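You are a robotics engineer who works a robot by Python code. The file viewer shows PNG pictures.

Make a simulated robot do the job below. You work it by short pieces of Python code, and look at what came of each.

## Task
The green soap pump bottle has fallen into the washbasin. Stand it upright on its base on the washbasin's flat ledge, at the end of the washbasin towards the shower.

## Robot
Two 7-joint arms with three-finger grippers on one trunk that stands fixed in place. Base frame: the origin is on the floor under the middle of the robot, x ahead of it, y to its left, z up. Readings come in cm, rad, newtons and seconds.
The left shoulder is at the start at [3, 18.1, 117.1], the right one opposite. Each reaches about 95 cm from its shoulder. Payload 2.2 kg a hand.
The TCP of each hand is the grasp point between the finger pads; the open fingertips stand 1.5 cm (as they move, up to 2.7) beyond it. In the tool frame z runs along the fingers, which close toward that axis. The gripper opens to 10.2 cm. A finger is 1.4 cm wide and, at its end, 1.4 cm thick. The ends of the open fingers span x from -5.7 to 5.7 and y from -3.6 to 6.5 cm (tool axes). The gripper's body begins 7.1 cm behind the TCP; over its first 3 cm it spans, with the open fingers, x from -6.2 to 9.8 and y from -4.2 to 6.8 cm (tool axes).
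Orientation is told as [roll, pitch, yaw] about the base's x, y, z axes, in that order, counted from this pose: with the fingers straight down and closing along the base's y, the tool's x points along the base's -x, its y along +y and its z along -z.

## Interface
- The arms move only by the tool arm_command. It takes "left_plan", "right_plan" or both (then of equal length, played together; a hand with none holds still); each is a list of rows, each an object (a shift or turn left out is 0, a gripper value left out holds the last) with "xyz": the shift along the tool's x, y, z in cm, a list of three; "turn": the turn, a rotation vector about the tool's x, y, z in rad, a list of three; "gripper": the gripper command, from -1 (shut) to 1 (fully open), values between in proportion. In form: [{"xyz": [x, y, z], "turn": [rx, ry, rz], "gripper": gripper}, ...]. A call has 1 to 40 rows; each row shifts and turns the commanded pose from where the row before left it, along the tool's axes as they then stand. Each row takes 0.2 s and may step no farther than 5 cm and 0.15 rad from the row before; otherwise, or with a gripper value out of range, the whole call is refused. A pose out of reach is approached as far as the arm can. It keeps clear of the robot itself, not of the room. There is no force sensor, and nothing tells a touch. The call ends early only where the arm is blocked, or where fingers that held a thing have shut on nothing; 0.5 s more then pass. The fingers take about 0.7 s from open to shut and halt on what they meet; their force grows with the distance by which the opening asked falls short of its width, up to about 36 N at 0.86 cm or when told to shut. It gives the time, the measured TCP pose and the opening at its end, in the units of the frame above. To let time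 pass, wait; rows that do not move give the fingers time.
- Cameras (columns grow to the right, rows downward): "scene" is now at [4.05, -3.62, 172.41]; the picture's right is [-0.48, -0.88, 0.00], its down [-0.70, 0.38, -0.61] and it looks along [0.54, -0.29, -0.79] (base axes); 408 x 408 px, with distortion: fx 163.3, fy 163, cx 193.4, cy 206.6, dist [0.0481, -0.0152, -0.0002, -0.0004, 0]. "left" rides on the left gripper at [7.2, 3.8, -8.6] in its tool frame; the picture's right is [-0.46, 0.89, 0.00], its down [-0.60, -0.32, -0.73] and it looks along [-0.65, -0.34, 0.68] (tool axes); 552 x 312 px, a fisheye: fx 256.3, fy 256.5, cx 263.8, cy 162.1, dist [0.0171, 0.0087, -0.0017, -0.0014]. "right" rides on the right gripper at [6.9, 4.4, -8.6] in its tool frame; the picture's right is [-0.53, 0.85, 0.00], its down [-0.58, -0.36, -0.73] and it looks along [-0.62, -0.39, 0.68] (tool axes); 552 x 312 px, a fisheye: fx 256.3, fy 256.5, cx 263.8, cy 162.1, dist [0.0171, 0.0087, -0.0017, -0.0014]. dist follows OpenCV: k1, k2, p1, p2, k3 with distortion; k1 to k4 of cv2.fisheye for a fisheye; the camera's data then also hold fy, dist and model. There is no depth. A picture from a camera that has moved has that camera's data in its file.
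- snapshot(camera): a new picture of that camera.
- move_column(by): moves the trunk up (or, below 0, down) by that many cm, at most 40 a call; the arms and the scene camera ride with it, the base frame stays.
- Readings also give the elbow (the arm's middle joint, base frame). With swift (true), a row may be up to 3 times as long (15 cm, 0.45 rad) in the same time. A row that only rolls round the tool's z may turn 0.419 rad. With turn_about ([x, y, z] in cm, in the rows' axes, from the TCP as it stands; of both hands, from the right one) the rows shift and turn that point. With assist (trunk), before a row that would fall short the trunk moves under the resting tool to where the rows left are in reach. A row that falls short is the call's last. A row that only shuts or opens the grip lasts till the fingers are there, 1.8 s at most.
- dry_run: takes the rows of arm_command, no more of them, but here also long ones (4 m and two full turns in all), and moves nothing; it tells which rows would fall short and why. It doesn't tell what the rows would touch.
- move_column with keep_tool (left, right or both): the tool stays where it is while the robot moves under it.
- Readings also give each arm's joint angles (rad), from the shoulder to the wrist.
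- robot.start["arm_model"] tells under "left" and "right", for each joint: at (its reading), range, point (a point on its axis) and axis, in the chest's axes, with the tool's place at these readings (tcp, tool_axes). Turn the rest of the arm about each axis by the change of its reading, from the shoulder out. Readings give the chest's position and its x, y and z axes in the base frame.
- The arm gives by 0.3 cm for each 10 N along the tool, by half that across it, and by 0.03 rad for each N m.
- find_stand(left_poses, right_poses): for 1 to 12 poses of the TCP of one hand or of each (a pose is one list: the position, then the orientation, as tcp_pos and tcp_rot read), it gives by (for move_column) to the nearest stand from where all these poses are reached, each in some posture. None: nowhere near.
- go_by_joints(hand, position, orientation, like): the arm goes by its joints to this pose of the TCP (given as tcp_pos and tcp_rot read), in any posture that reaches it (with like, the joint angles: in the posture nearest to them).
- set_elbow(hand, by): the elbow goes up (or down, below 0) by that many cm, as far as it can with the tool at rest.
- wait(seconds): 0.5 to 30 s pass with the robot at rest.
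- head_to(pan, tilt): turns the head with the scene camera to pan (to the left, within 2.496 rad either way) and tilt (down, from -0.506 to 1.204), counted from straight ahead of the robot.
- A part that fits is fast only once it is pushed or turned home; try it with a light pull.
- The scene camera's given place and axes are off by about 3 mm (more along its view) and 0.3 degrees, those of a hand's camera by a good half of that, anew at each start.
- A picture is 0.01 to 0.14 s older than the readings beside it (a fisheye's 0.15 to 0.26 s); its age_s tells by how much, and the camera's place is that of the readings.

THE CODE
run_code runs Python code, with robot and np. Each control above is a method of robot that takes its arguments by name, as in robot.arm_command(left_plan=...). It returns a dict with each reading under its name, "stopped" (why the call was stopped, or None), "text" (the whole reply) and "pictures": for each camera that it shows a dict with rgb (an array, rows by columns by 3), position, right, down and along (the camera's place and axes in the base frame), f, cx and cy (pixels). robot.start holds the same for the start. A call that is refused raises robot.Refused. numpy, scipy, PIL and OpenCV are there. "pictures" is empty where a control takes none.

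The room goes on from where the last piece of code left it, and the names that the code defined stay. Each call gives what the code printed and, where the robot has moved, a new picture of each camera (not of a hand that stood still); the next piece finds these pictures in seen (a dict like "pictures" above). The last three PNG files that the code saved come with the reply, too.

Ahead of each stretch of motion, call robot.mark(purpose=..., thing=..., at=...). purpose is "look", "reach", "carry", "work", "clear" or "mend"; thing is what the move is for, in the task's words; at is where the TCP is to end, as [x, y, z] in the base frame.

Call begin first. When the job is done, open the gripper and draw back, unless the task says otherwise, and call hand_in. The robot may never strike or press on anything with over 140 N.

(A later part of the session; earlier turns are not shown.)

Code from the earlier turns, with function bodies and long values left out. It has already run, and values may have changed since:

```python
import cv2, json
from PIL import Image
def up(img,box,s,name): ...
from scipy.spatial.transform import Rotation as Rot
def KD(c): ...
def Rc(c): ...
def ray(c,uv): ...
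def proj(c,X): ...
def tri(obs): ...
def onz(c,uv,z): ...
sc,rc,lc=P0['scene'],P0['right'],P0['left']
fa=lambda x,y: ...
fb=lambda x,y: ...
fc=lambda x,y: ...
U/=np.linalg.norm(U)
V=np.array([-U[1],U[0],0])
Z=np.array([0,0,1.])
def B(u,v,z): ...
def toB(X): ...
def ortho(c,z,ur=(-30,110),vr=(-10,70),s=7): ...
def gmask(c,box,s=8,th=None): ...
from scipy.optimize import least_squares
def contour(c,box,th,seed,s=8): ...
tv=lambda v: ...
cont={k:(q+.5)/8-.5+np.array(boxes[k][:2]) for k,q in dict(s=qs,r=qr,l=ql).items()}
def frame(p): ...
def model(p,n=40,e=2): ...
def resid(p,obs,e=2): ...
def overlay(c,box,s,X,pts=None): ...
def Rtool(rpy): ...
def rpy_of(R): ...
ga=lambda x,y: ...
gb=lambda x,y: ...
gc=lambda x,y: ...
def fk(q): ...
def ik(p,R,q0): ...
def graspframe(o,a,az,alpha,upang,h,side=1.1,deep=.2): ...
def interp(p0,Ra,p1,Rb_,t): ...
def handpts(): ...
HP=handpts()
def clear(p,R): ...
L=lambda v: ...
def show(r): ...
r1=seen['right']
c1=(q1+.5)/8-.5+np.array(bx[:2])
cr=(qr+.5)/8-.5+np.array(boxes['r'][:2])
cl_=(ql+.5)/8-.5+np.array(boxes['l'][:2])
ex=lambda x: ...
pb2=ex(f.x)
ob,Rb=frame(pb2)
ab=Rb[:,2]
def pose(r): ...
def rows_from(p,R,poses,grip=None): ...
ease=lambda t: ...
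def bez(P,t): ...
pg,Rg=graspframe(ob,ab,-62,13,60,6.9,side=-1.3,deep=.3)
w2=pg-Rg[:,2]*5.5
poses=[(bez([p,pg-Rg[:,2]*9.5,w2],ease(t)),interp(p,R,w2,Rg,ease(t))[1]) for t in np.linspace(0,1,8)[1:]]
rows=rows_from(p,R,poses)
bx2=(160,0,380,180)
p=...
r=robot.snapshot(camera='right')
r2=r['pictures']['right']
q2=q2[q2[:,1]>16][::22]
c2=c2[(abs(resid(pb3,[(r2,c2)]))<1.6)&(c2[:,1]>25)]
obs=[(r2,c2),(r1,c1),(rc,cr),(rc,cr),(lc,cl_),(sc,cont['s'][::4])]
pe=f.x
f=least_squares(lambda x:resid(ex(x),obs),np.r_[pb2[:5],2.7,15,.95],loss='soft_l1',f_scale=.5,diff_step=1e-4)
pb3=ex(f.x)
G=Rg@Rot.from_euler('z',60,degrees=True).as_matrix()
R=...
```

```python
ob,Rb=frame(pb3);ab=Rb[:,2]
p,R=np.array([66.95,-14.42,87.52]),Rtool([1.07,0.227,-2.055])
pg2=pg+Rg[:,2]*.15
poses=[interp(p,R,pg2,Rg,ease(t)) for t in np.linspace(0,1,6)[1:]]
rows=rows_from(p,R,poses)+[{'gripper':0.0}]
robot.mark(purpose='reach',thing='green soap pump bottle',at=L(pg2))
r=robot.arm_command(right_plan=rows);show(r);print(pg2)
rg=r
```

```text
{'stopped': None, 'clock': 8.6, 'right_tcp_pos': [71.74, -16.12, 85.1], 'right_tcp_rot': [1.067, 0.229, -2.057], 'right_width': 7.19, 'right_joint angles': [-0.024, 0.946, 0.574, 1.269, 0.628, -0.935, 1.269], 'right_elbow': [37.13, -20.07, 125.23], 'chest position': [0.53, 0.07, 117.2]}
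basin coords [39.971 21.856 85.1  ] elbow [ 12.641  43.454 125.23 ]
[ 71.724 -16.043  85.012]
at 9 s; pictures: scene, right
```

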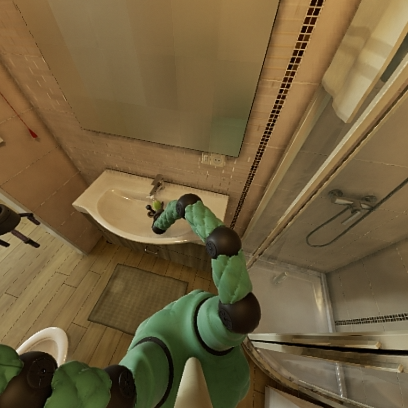

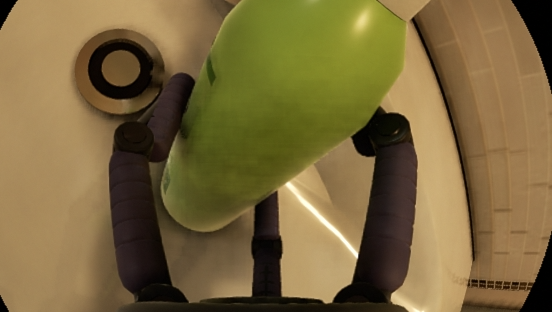

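```python
r3=robot.snapshot(camera='right')['pictures']['right'];l3=robot.snapshot(camera='left')['pictures']['left']
Image.fromarray(overlay(r3,(100,0,440,260),4,model(pb3))).save('a.png')
Image.fromarray(overlay(l3,(80,90,200,240),6,model(pb3),[ob+ab*h for h in range(0,21)])).save('b.png')
def fit_inhand(c,P,extra=[]):
    bx=(140,0,430,260)
    q=contour(c,bx,tv(105),(1200,800));q=(q[::25]+.5)/8-.5+np.array(bx[:2])
    k=(q[:,1]>60)&~((q[:,0]<200)&(q[:,1]<170))&~((q[:,0]>345))&~((q[:,0]>250)&(q[:,0]<295)&(q[:,1]>175))
    q=q[k];q=q[abs(resid(P,[(c,q)]))<14]
    f=least_squares(lambda x:np.r_[resid(np.r_[x,P[5:]],[(c,q)]+extra),(x-P[:5])*np.array([2,2,2,20,20])],P[:5],loss='soft_l1',f_scale=.7,diff_step=1e-4)
    return np.r_[f.x,P[5:]],f.cost
pb4,cst=fit_inhand(r3,pb3);print(pb4,cst)
Image.fromarray(overlay(r3,(100,0,440,260),4,model(pb4))).save('c.png')
```

```text
[39.154 23.109 77.175  0.274 -0.088  0.     2.714  2.714 14.782  0.982] 45.40302797816445
at 9 s; pictures: a.png, b.png, c.png
```

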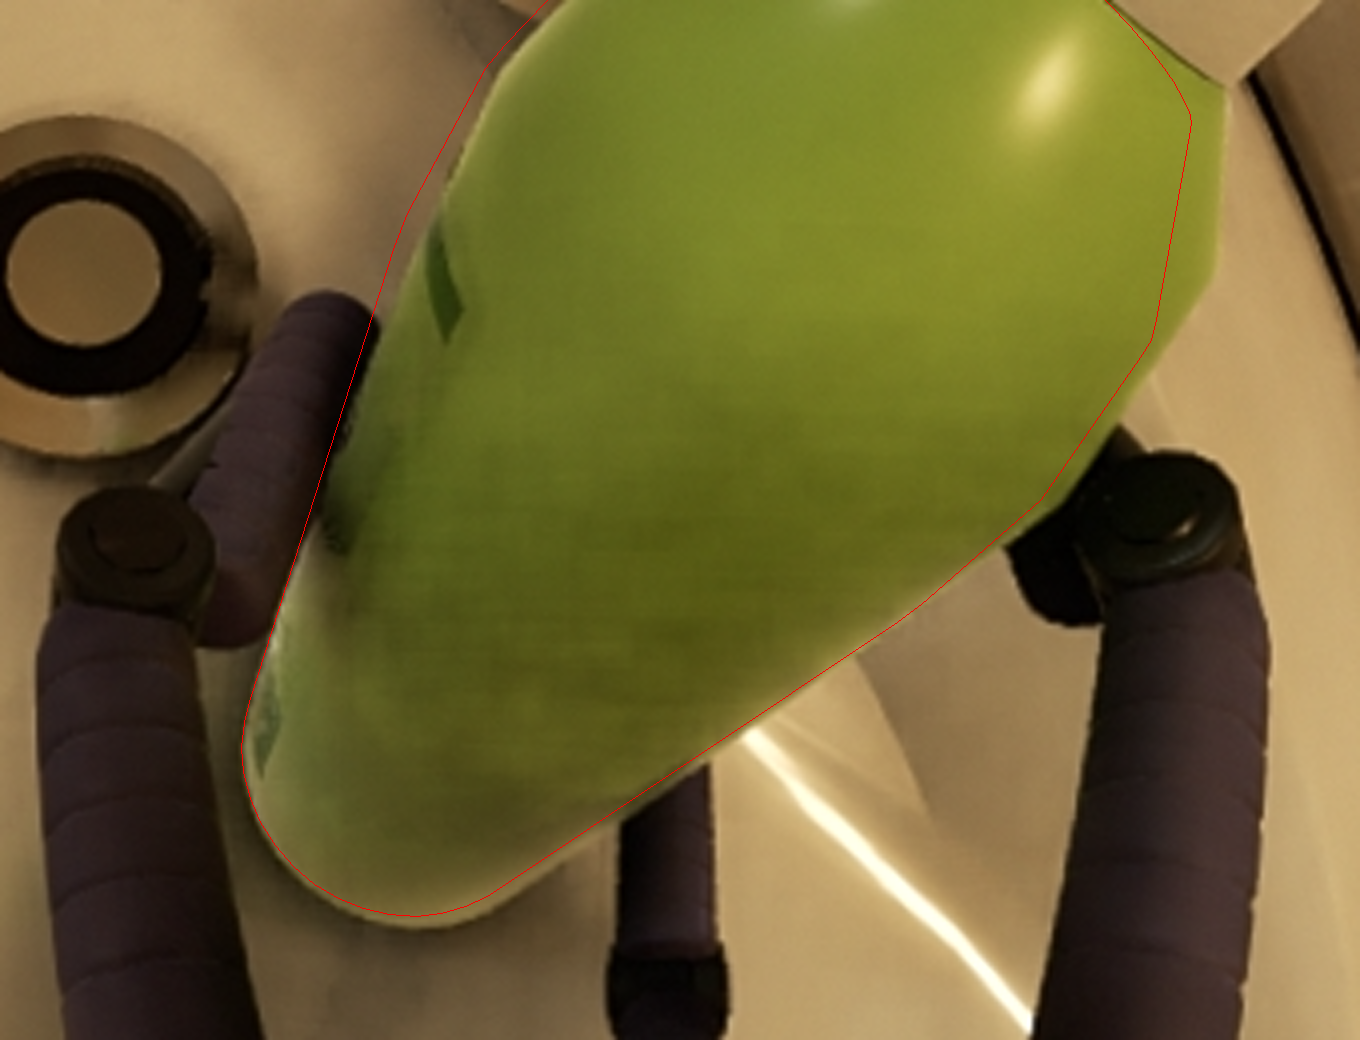

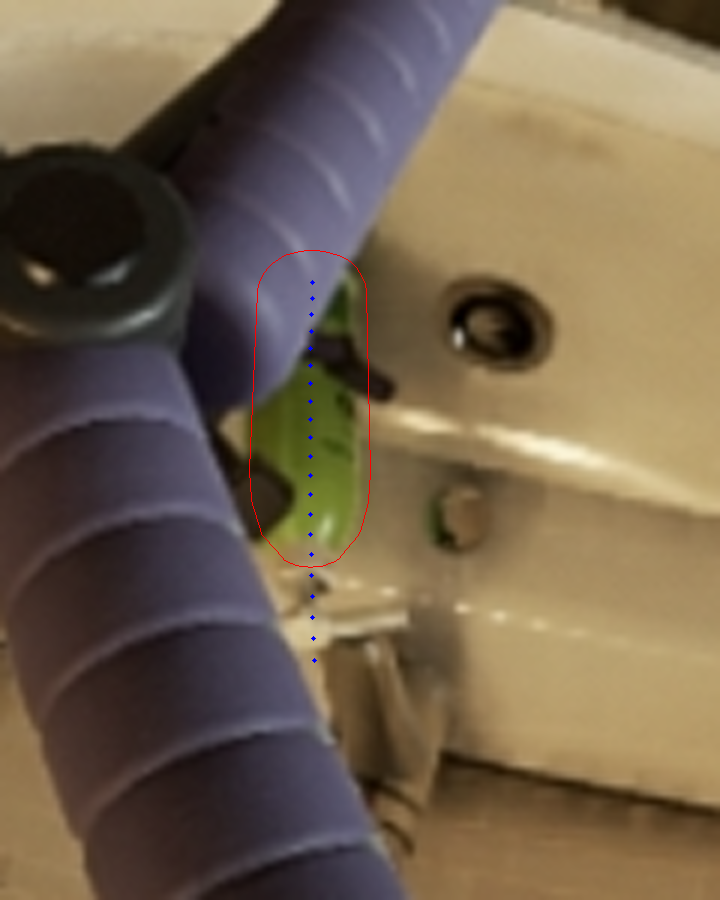

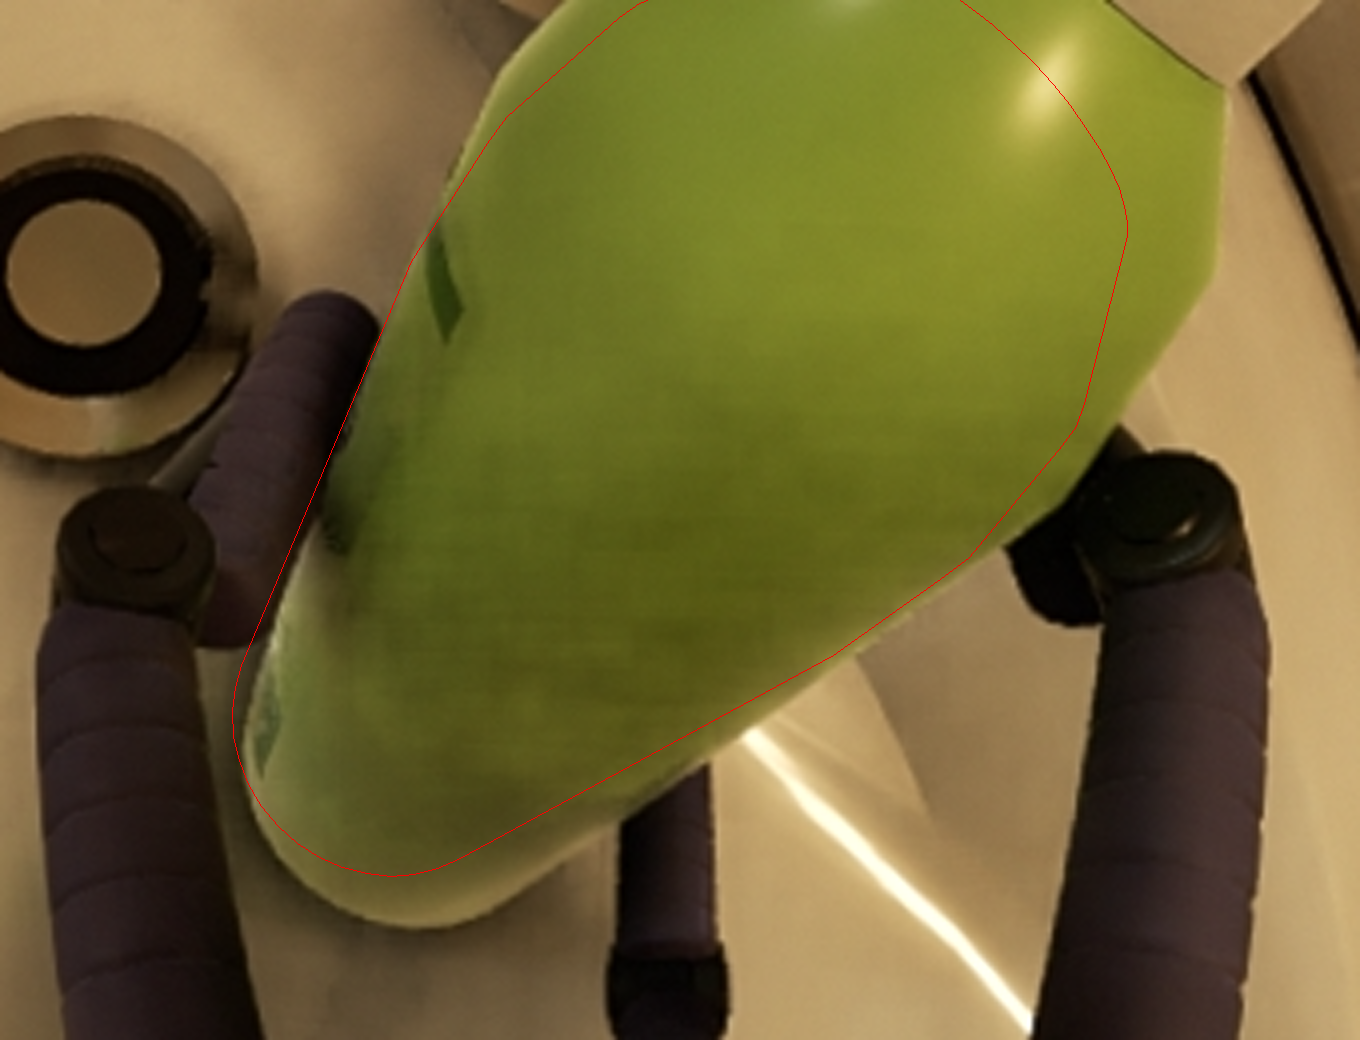

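```python
p,R=pose(rg)
ah=ab+G[:,1]*0.012;ah/=np.linalg.norm(ah)
o_t=R.T@(ob+G[:,1]*.08-p);a_t=R.T@ah
rv=np.cross(ah,Z);rv=rv/np.linalg.norm(rv)*np.arccos(ah@Z)
Ru=Rot.from_rotvec(rv).as_matrix()@R
az=np.arctan2(Ru[:,2]@V,Ru[:,2]@U);dyaw=np.radians(-70)-az;print(np.degrees(az),o_t,a_t)
ctrl=[p+R@o_t,B(37,26,89),B(24,22,99),B(7,16.5,96),B(7,16.5,90.5)]
poses=[]
for t in np.linspace(0,1,21)[1:]:
    s=ease(t);w=ease(min(1,t/.5))
    Rk=Rot.from_rotvec(Z*dyaw*s).as_matrix()@Rot.from_rotvec(rv*w).as_matrix()@R
    b=bez(ctrl,s);poses.append((b-Rk@o_t,Rk))
    print(toB(b).round(1),'top',toB(b+Rk@a_t*18.6).round(1),'wrist',toB(poses[-1][0]-23*Rk[:,2]).round(1))
rows=rows_from(p,R,poses)
print(max(np.linalg.norm(x['xyz']) for x in rows),max(np.linalg.norm(x['turn']) for x in rows))
print(robot.dry_run(right_plan=rows)['text'])
```

```text
-60.292468322554456 [-2.273 -6.628  1.412] [ 0.477  0.846 -0.239]
[38.6 23.6 78.6] top [44.4 21.6 96.2] wrist [31.4 40.5 96.1]
[38.4 23.8 79.5] top [43.7 21.9 97.2] wrist [30.8 40.8 96.7]
[38.  24.  80.8] top [42.7 22.3 98.8] wrist [29.9 41.3 97.5]
[37.3 24.1 82.6] top [ 41.1  22.7 100.8] wrist [28.6 41.8 98.7]
[36.1 24.2 84.7] top [ 39.1  23.1 103. ] wrist [ 26.8  42.2 100. ]
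[34.4 24.  86.9] top [ 36.5  23.2 105.4] wrist [ 24.5  42.4 101.4]
[32.1 23.7 89.1] top [ 33.4  23.2 107.6] wrist [ 21.9  42.4 102.8]
[29.4 23.1 91. ] top [ 30.   22.8 109.6] wrist [ 18.9  42.1 104.2]
[26.2 22.3 92.7] top [ 26.4  22.2 111.3] wrist [ 15.7  41.6 105.4]
[22.9 21.4 93.9] top [ 22.9  21.4 112.5] wrist [ 12.4  40.9 106.4]
[19.4 20.4 94.7] top [ 19.4  20.4 113.3] wrist [  9.2  40.  107.2]
[16.2 19.4 94.9] top [ 16.2  19.4 113.5] wrist [  6.2  39.1 107.4]
[13.3 18.5 94.7] top [ 13.3  18.5 113.3] wrist [  3.6  38.4 107.2]
[10.9 17.8 94.2] top [ 10.9  17.8 112.8] wrist [  1.5  37.7 106.7]
[ 9.2 17.2 93.4] top [  9.2  17.2 112. ] wrist [ -0.1  37.3 105.9]
[ 8.  16.8 92.6] top [  8.   16.8 111.2] wrist [ -1.1  37.  105.1]
[ 7.4 16.6 91.8] top [  7.4  16.6 110.4] wrist [ -1.6  36.8 104.3]
[ 7.1 16.5 91.1] top [  7.1  16.5 109.7] wrist [ -1.8  36.8 103.6]
[ 7.  16.5 90.7] top [  7.   16.5 109.3] wrist [ -1.8  36.8 103.2]
[ 7.  16.5 90.5] top [  7.   16.5 109.1] wrist [ -1.7  36.8 103. ]
3.777370352467574 0.05172095476785009
every row is in reach
at 9 s; pictures: scene
```

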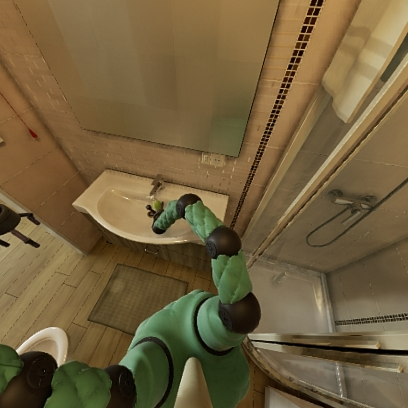

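```python
ctrl=[p+R@o_t,B(36.5,28.5,89),B(24,22,98),B(7,16.5,95.5),B(7,16.5,90.5)]
poses=[]
for t in np.linspace(0,1,21)[1:]:
    s=ease(t);w=ease(min(1,t/.5))
    Rk=Rot.from_rotvec(Z*dyaw*s).as_matrix()@Rot.from_rotvec(rv*w).as_matrix()@R
    b=bez(ctrl,s);poses.append((b-Rk@o_t,Rk))
rows=rows_from(p,R,poses)
robot.mark(purpose='carry',thing='green soap pump bottle',at=L(poses[-1][0]-2*Z))
r=robot.arm_command(right_plan=rows);show(r);rh=r
r4=robot.snapshot(camera='right')['pictures']['right'];l4=robot.snapshot(camera='left')['pictures']['left'];s4=robot.snapshot(camera='scene')['pictures']['scene']
def held(r):
    p,R=pose(r);o=toB(p+R@o_t);a=R@a_t;return np.r_[o,a@U/a[2],a@V/a[2],pb3[5:]]
P=held(rh);print(P);o,Rr=frame(P);axp=[o+Rr[:,2]*h for h in range(0,20)]
Image.fromarray(overlay(r4,(100,0,440,260),4,model(P))).save('a.png')
Image.fromarray(overlay(l4,(0,100,100,230),8,model(P),axp)).save('b.png')
Image.fromarray(overlay(s4,(180,165,260,260),10,model(P),axp)).save('c.png')
```

```text
{'stopped': None, 'clock': 14.0, 'right_tcp_pos': [51.69, -44.39, 97.38], 'right_tcp_rot': [1.293, 0.5, -2.148], 'right_width': 7.17, 'right_joint angles': [0.625, 0.264, 0.724, 1.899, -0.14, -1.237, 1.806], 'right_elbow': [21.33, -39.44, 136.19], 'chest position': [0.37, -0.14, 117.02]}
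basin coords [ 5.822 15.941 97.38 ] elbow [-12.22   40.856 136.19 ]
[ 6.944 16.652 90.356 -0.002 -0.003  0.     2.714  2.714 14.782  0.982]
at 14 s; pictures: scene, right, a.png, b.png, c.png
```

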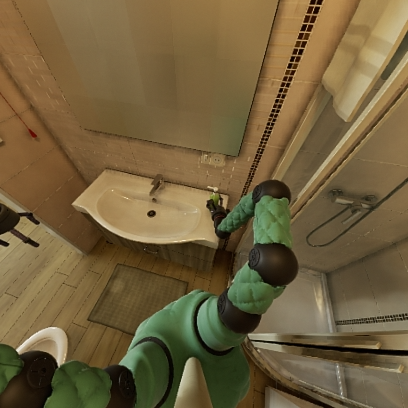

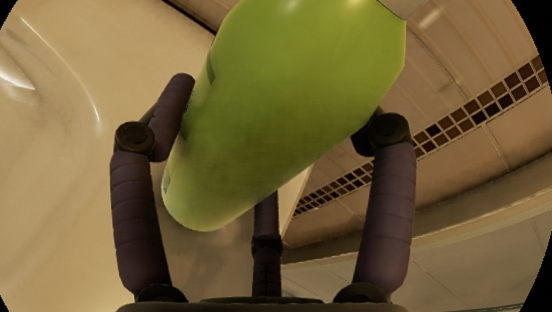

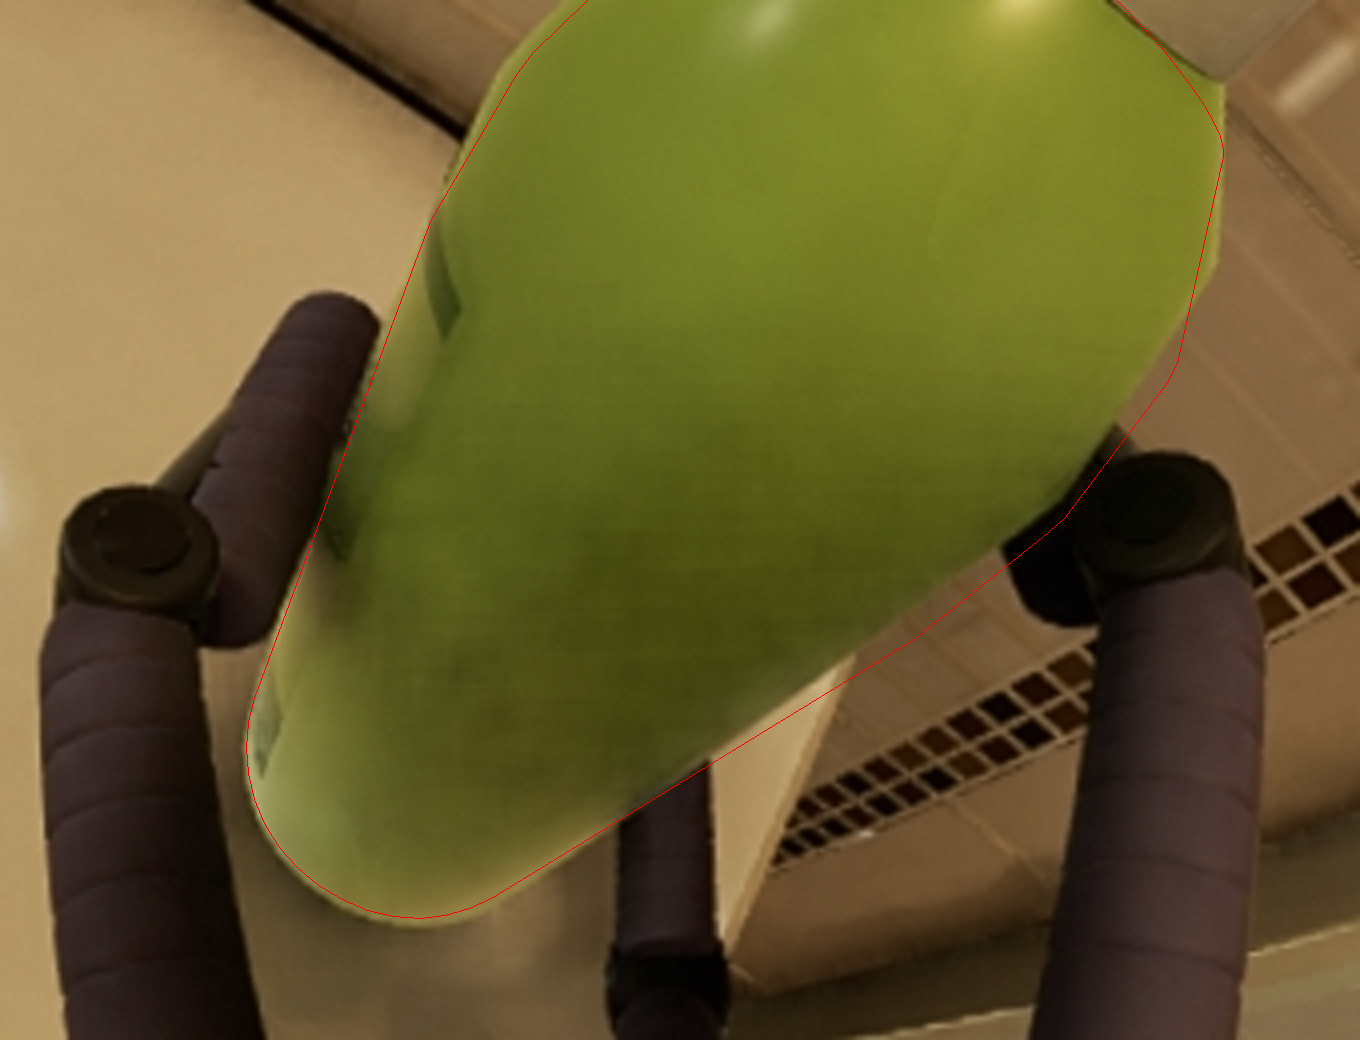

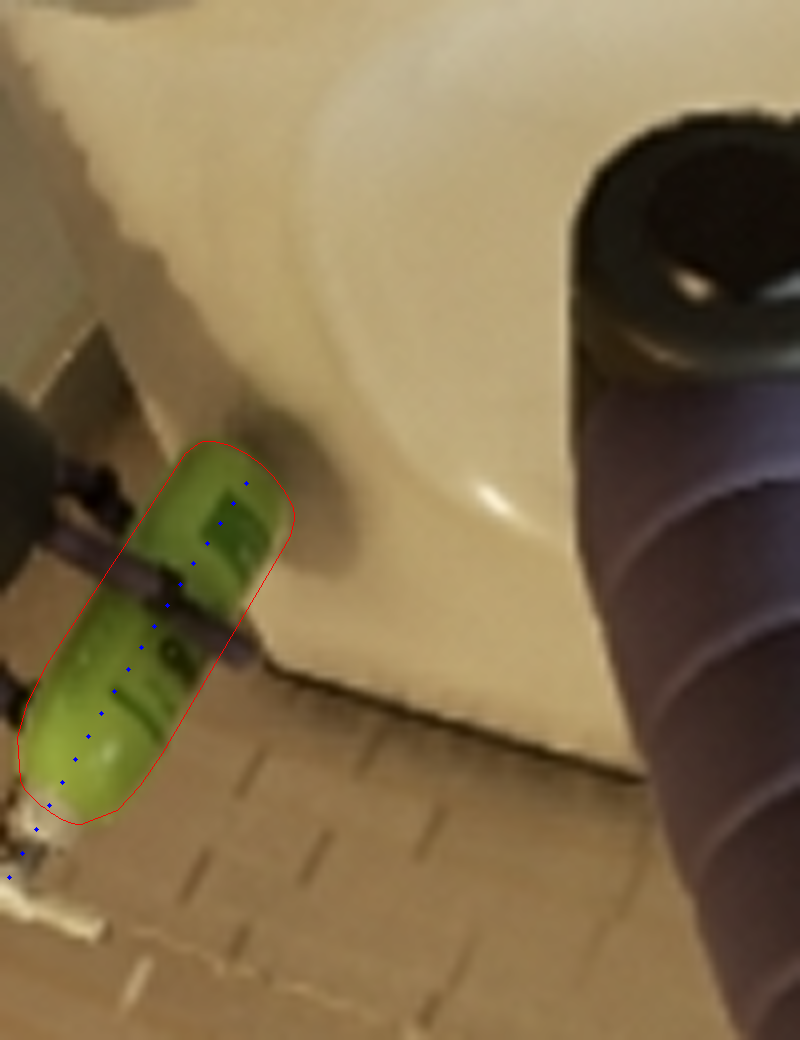

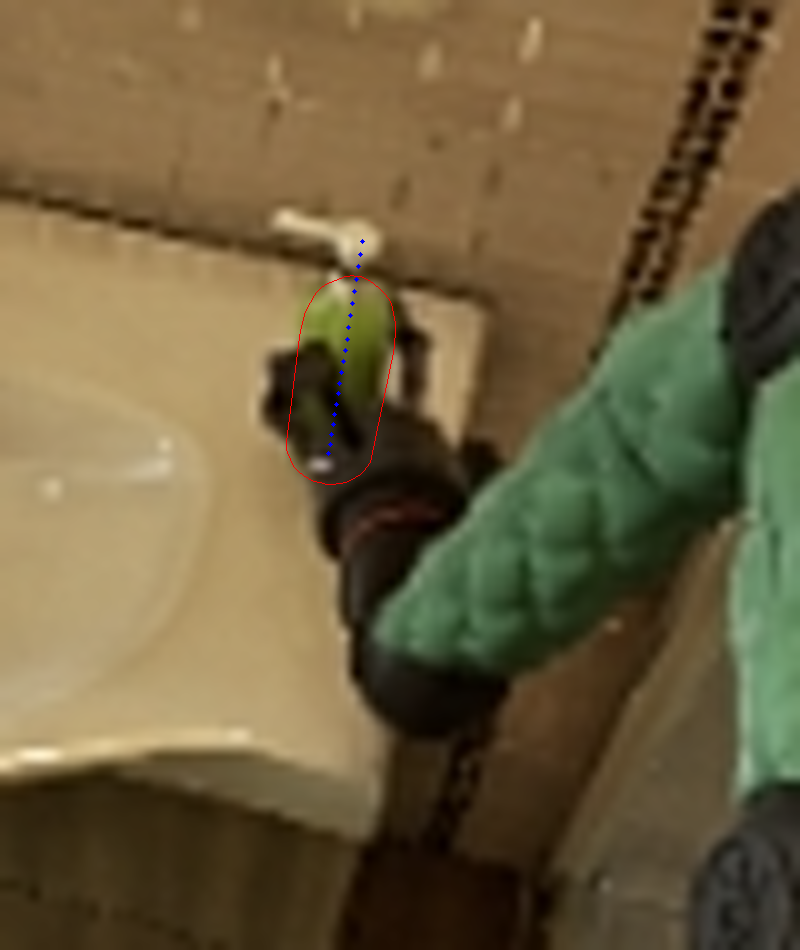

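```python
from scipy.ndimage import map_coordinates
strips=[]
def edge_pts(c,us):
    g=c['rgb'].astype(float).mean(2);out=[]
    cb=toB(c['position']);n=np.array([-(cb[2]-88.5),cb[1]]);n/=np.linalg.norm(n)
    ts=np.linspace(-1.5,1.5,121)
    for u in us:
        X=np.array([B(u,n[0]*t,88.5+n[1]*t) for t in ts]);q=proj(c,X)
        if q.min()<1 or q[:,0].max()>550 or q[:,1].max()>310: continue
        v=map_coordinates(g,[q[:,1],q[:,0]],order=1);i=v.argmin()
        if v[:15].mean()<90 or v[-15:].mean()<v[i]+15: continue
        th=(v[max(0,i-25)]+v[i])/2;j=i
        while j>0 and v[j]<th:j-=1
        out.append((u,ts[j]))
    return n,np.array(out)
A=[];bb=[]
for nm,c in dict(rc=rc,r1=r1,r2=r2,r3=r3,r4=r4,lc=lc).items():
    n,e=edge_pts(c,np.arange(3,42,2.))
    if len(e): print(nm,n,e.T.round(2));A.append(n);bb.append(np.median(e[:,1]))
x=np.linalg.lstsq(np.array(A),np.array(bb),rcond=None)[0];print('v,z',x+[0,88.5],np.array(A)@x-bb)
```

```text
rc [-0.743  0.669] [[ 3.    5.    7.    9.   11.   13.   15.   17.   19.   21.   23.   25.   27.   29.   31.   33.   35.  ]
 [ 0.12  0.1   0.1   0.12  0.08  0.05  0.12  0.08  0.05  0.03  0.1   0.03  0.05  0.03  0.03  0.05  0.05]]
r1 [-0.347  0.938] [[23.   25.   27.   29.   31.   33.   35.  ]
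 [ 0.08  0.12  0.1   0.1   0.12  0.08  0.1 ]]
r2 [-0.246  0.969] [[ 3.    5.    7.   27.   29.   31.   33.   35.   37.   39.  ]
 [-0.05 -0.05 -0.02  0.    0.    0.   -0.02  0.    0.   -0.02]]
r3 [-0.204  0.979] [[ 3.    5.    7.    9.   11.   13.   15.   17.   19.   21.   23.   25.   27.   29.   31.   33.   35.   37.   39.   41.  ]
 [-0.17 -0.17 -0.17 -0.17 -0.15 -0.15 -0.12 -0.12 -0.15 -0.15 -0.1  -0.12 -0.1  -0.12 -0.1  -0.12 -0.12 -0.12 -0.12 -1.35]]
r4 [-0.608  0.794] [[17.   19.   21.  ]
 [ 0.12  0.12  0.1 ]]
lc [-0.47   0.883] [[ 3.    5.    7.    9.   11.   13.   15.   17.   19.  ]
 [-0.3  -0.25 -0.22 -0.25 -0.25 -0.22 -0.22 -0.25 -0.22]]
v,z [-0.171 88.392] [ 0.005 -0.141 -0.05   0.055 -0.106  0.236]
at 14 s; pictures: none, as the robot has not moved
```

```python
p,R=pose(rh);pl=p-2.1*Z
rows=rows_from(p,R,[interp(p,R,pl,R,s) for s in (.25,.55,.78,.92,1)])
robot.mark(purpose='carry',thing='green soap pump bottle',at=L(pl))
r=robot.arm_command(right_plan=rows);show(r);rl=r;print(pl)
l5=robot.snapshot(camera='left')['pictures']['left'];r5=robot.snapshot(camera='right')['pictures']['right']
P=held(rl);print(P)
Image.fromarray(overlay(r5,(100,0,440,260),4,model(P))).save('a.png')
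up(l5['rgb'],(0,100,100,230),8,'b.png')
```

```text
{'stopped': None, 'clock': 15.4, 'right_tcp_pos': [51.77, -44.34, 95.23], 'right_tcp_rot': [1.293, 0.5, -2.148], 'right_width': 7.17, 'right_joint angles': [0.641, 0.319, 0.744, 1.857, -0.155, -1.269, 1.805], 'right_elbow': [22.46, -39.68, 134.33], 'chest position': [0.37, -0.14, 117.02]}
basin coords [ 5.914 15.921 95.23 ] elbow [-11.588  39.889 134.33 ]
[ 51.69 -44.39  95.28]
[ 7.036 16.631 88.206 -0.002 -0.003  0.     2.714  2.714 14.782  0.982]
at 15 s; pictures: scene, right, a.png, b.png
```

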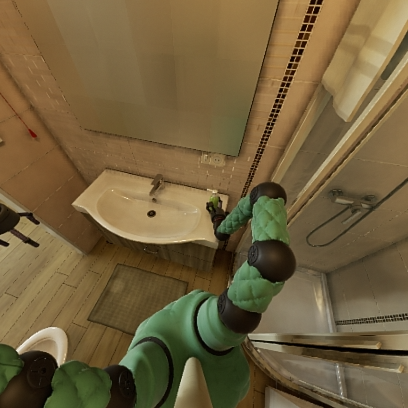

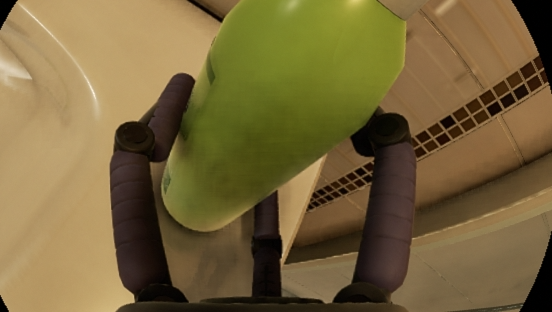

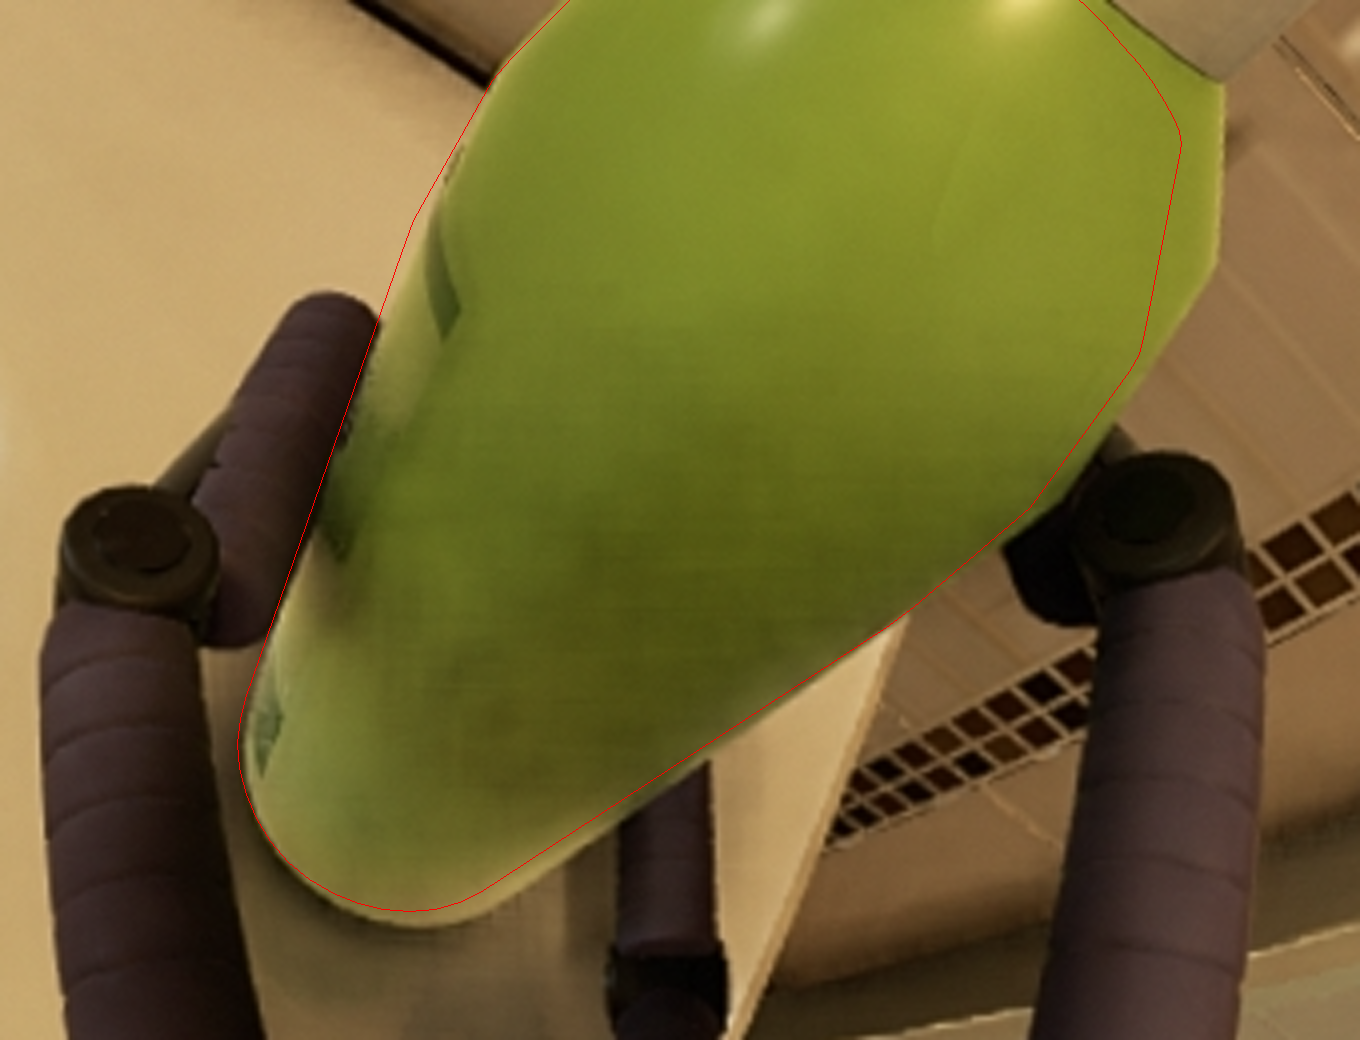

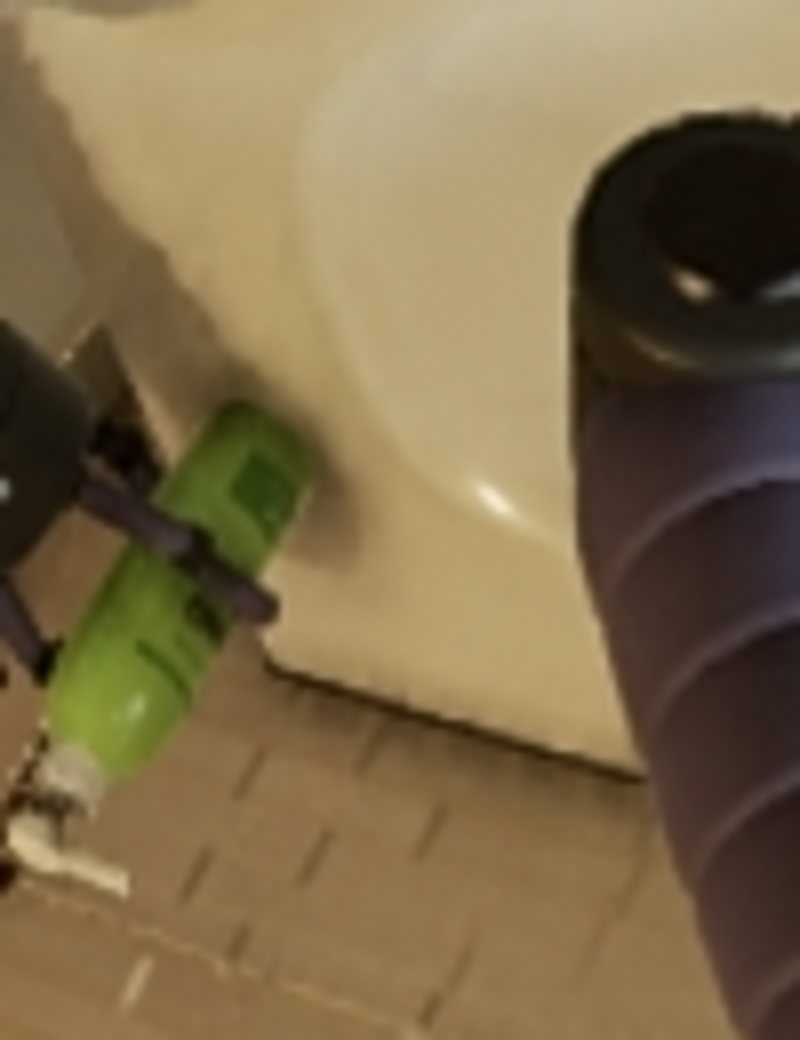

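```python
p,R=pose(rl);pl=p-.3*Z
robot.mark(purpose='carry',thing='green soap pump bottle',at=L(pl))
r=robot.arm_command(right_plan=rows_from(p,R,[(pl,R)]));show(r);rl2=r;print(pl)
r6=robot.snapshot(camera='right')['pictures']['right']
def shift(a,b,box):
    x0,y0,x1,y1=box;f=lambda c:c['rgb'][y0:y1,x0:x1].astype(np.float32).mean(2)
    return cv2.findTransformECC(f(a),f(b),np.eye(2,3,dtype=np.float32),cv2.MOTION_TRANSLATION)[1][:,2]
print('collar',shift(r4,r5,(380,0,412,40)),shift(r5,r6,(380,0,412,40)),'mosaic',shift(r5,r6,(315,170,360,210)))
up(r6['rgb'],(100,0,440,300),4,'a.png')
```

```text
{'stopped': None, 'clock': 16.0, 'right_tcp_pos': [51.81, -44.38, 95.22], 'right_tcp_rot': [1.299, 0.501, -2.145], 'right_width': 7.17, 'right_joint angles': [0.644, 0.326, 0.745, 1.85, -0.159, -1.276, 1.806], 'right_elbow': [22.33, -39.9, 133.94], 'chest position': [0.32, -0.1, 117.03]}
basin coords [ 5.914 15.864 95.22 ] elbow [-11.835  39.825 133.94 ]
[ 51.77 -44.34  94.93]
collar [0.074 0.268] [-0.065 -0.145] mosaic [0.839 0.298]
at 16 s; pictures: scene, a.png
```

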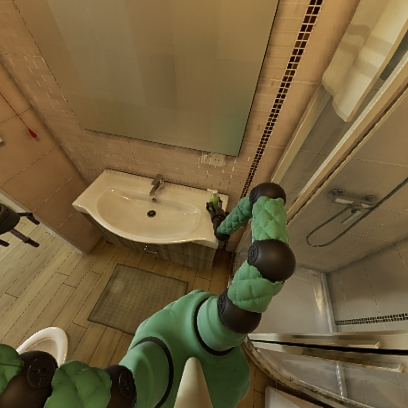

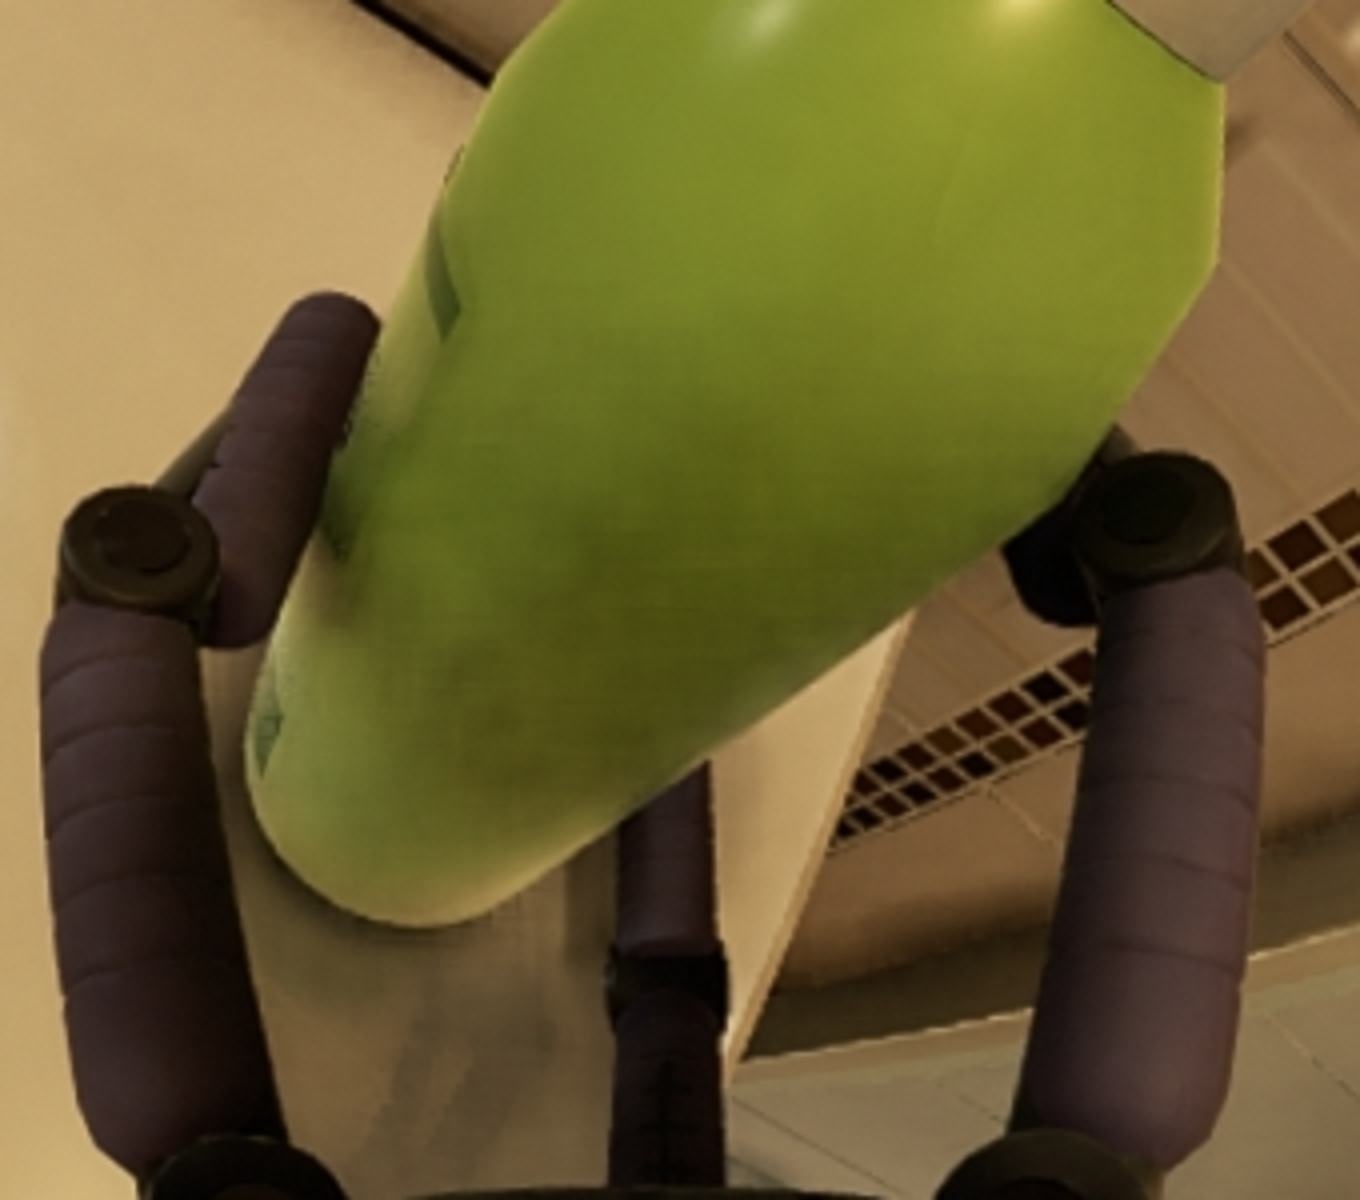

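```python
p,R=pose(rl2);Gh=R@Rot.from_euler('z',60,degrees=True).as_matrix()
pe_=p-R[:,2]*14+Z*5+Gh[:,1]*.3
poses=[(bez([p,p-R[:,2]*8+Gh[:,1]*.4,pe_],ease(t)),R) for t in np.linspace(0,1,10)[1:]]
rows=[{'gripper':0.95}]+rows_from(p,R,poses)
print(robot.dry_run(right_plan=rows)['text'])
qq,e=ik(pe_,R,np.array(rl2['right_joint angles']));print(qq,e,toB(fk(qq)[2][3]))
robot.mark(purpose='clear',thing='green soap pump bottle',at=L(pe_))
r=robot.arm_command(right_plan=rows);show(r)
l7=robot.snapshot(camera='left')['pictures']['left'];s7=robot.snapshot(camera='scene')['pictures']['scene']
P=held(rl2);P[3:5]=0;o,Rr=frame(P);axp=[o+Z*h for h in range(0,20)]
Image.fromarray(overlay(l7,(0,80,200,250),6,model(P),axp)).save('a.png')
Image.fromarray(overlay(s7,(130,160,260,260),8,model(P),axp)).save('b.png')
print('lever tip before/now px',gc(400,780),proj(s7,[81.136,-16.229,100.02]),proj(sc,[81.136,-16.229,100.02]))
Image.fromarray(np.hstack([gmask(c,(140,165,180,205),12)[0] for c in (sc,s7)])).save('c.png')
```

```text
every row is in reach
[ 0.687 -0.041  0.76   2.337 -0.197 -1.408  1.788] 6.698160224180818e-05 [-15.658  47.674 142.402]
{'stopped': None, 'clock': 19.1, 'right_tcp_pos': [39.43, -38.74, 103.38], 'right_tcp_rot': [1.292, 0.501, -2.149], 'right_width': 9.75, 'right_joint angles': [0.689, -0.079, 0.792, 2.328, -0.199, -1.391, 1.792], 'right_elbow': [13.56, -36.62, 142.54], 'chest position': [0.25, -0.0, 116.95]}
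basin coords [  1.11   28.592 103.38 ] elbow [-15.743  48.334 142.54 ]
lever tip before/now px (149.0, 211.22222222222223) [[152.388 184.101]] [[152.35  184.126]]
at 19 s; pictures: scene, right, a.png, b.png, c.png
```

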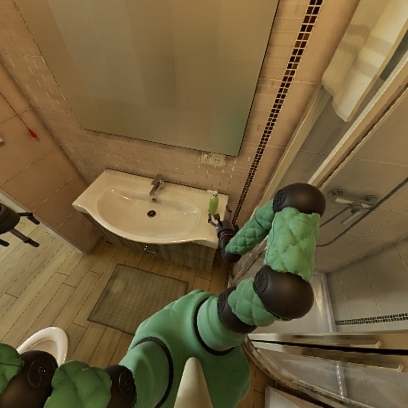

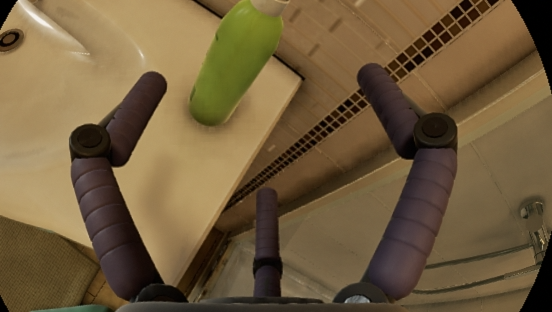

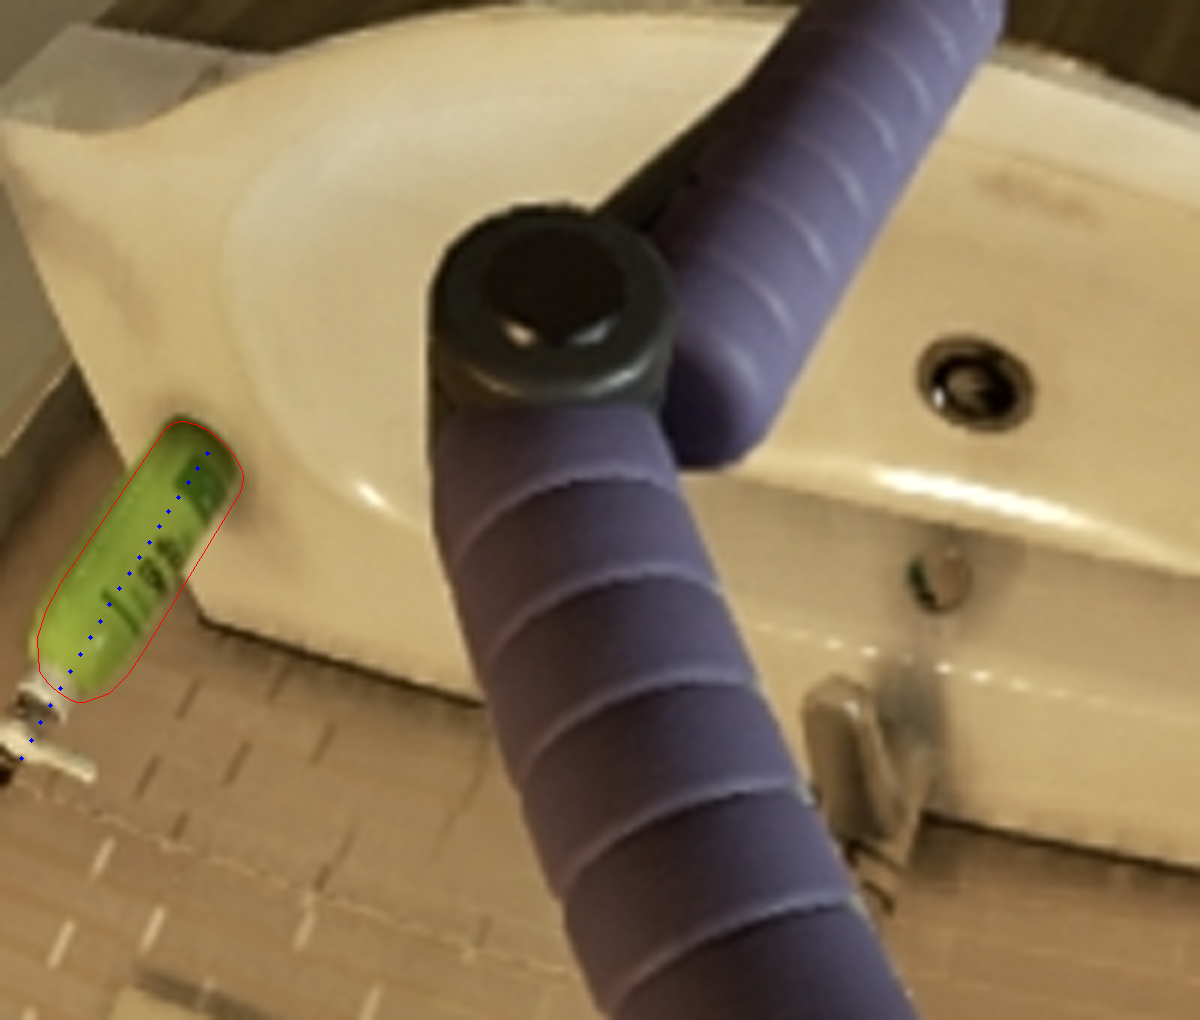

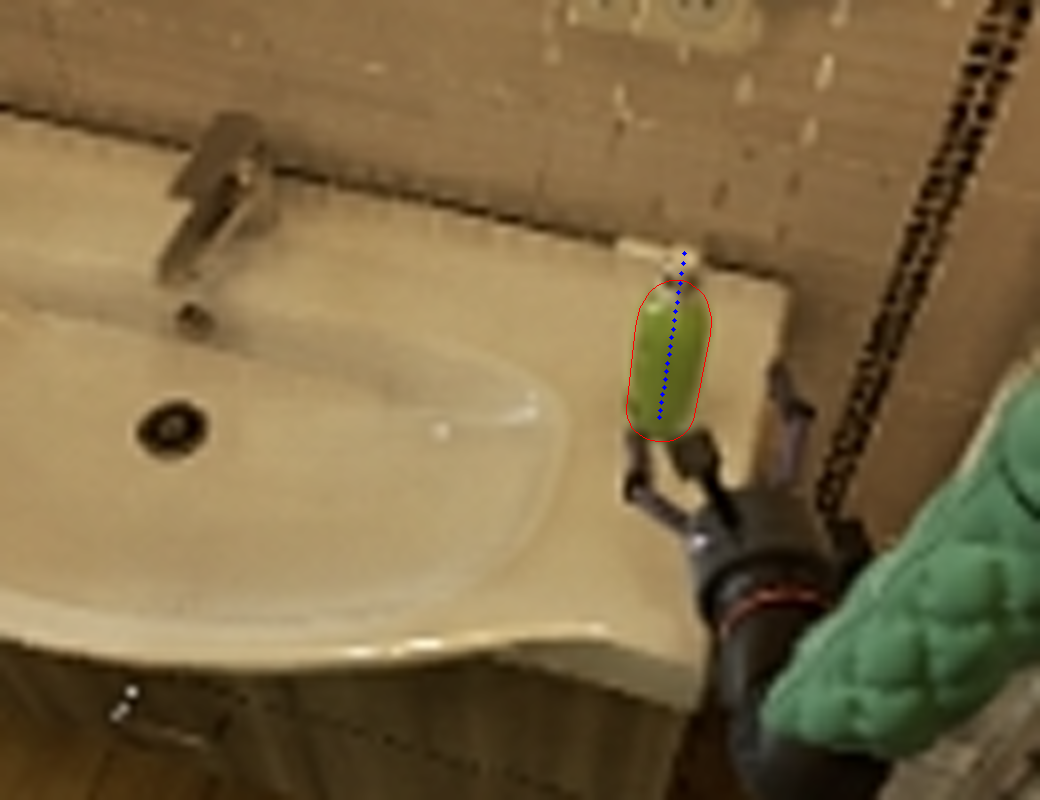

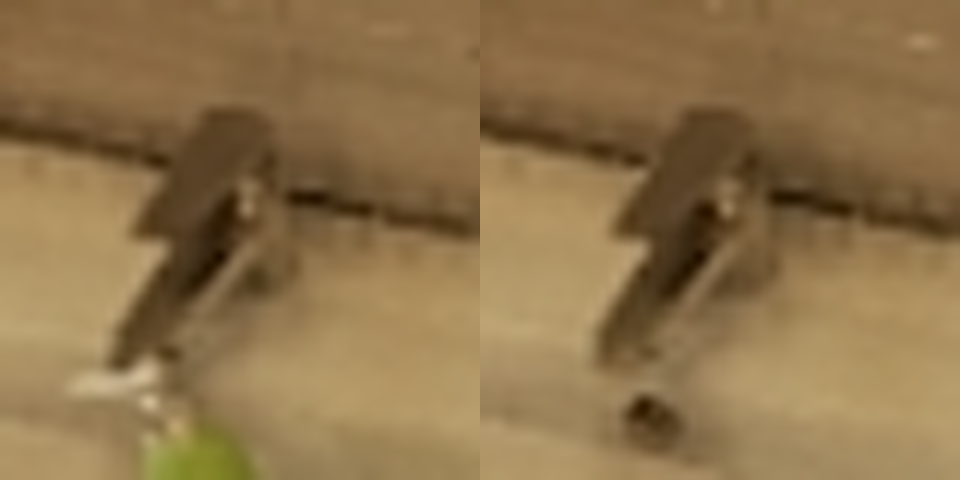

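Request:
hand_in()

```text
Handed in.
```

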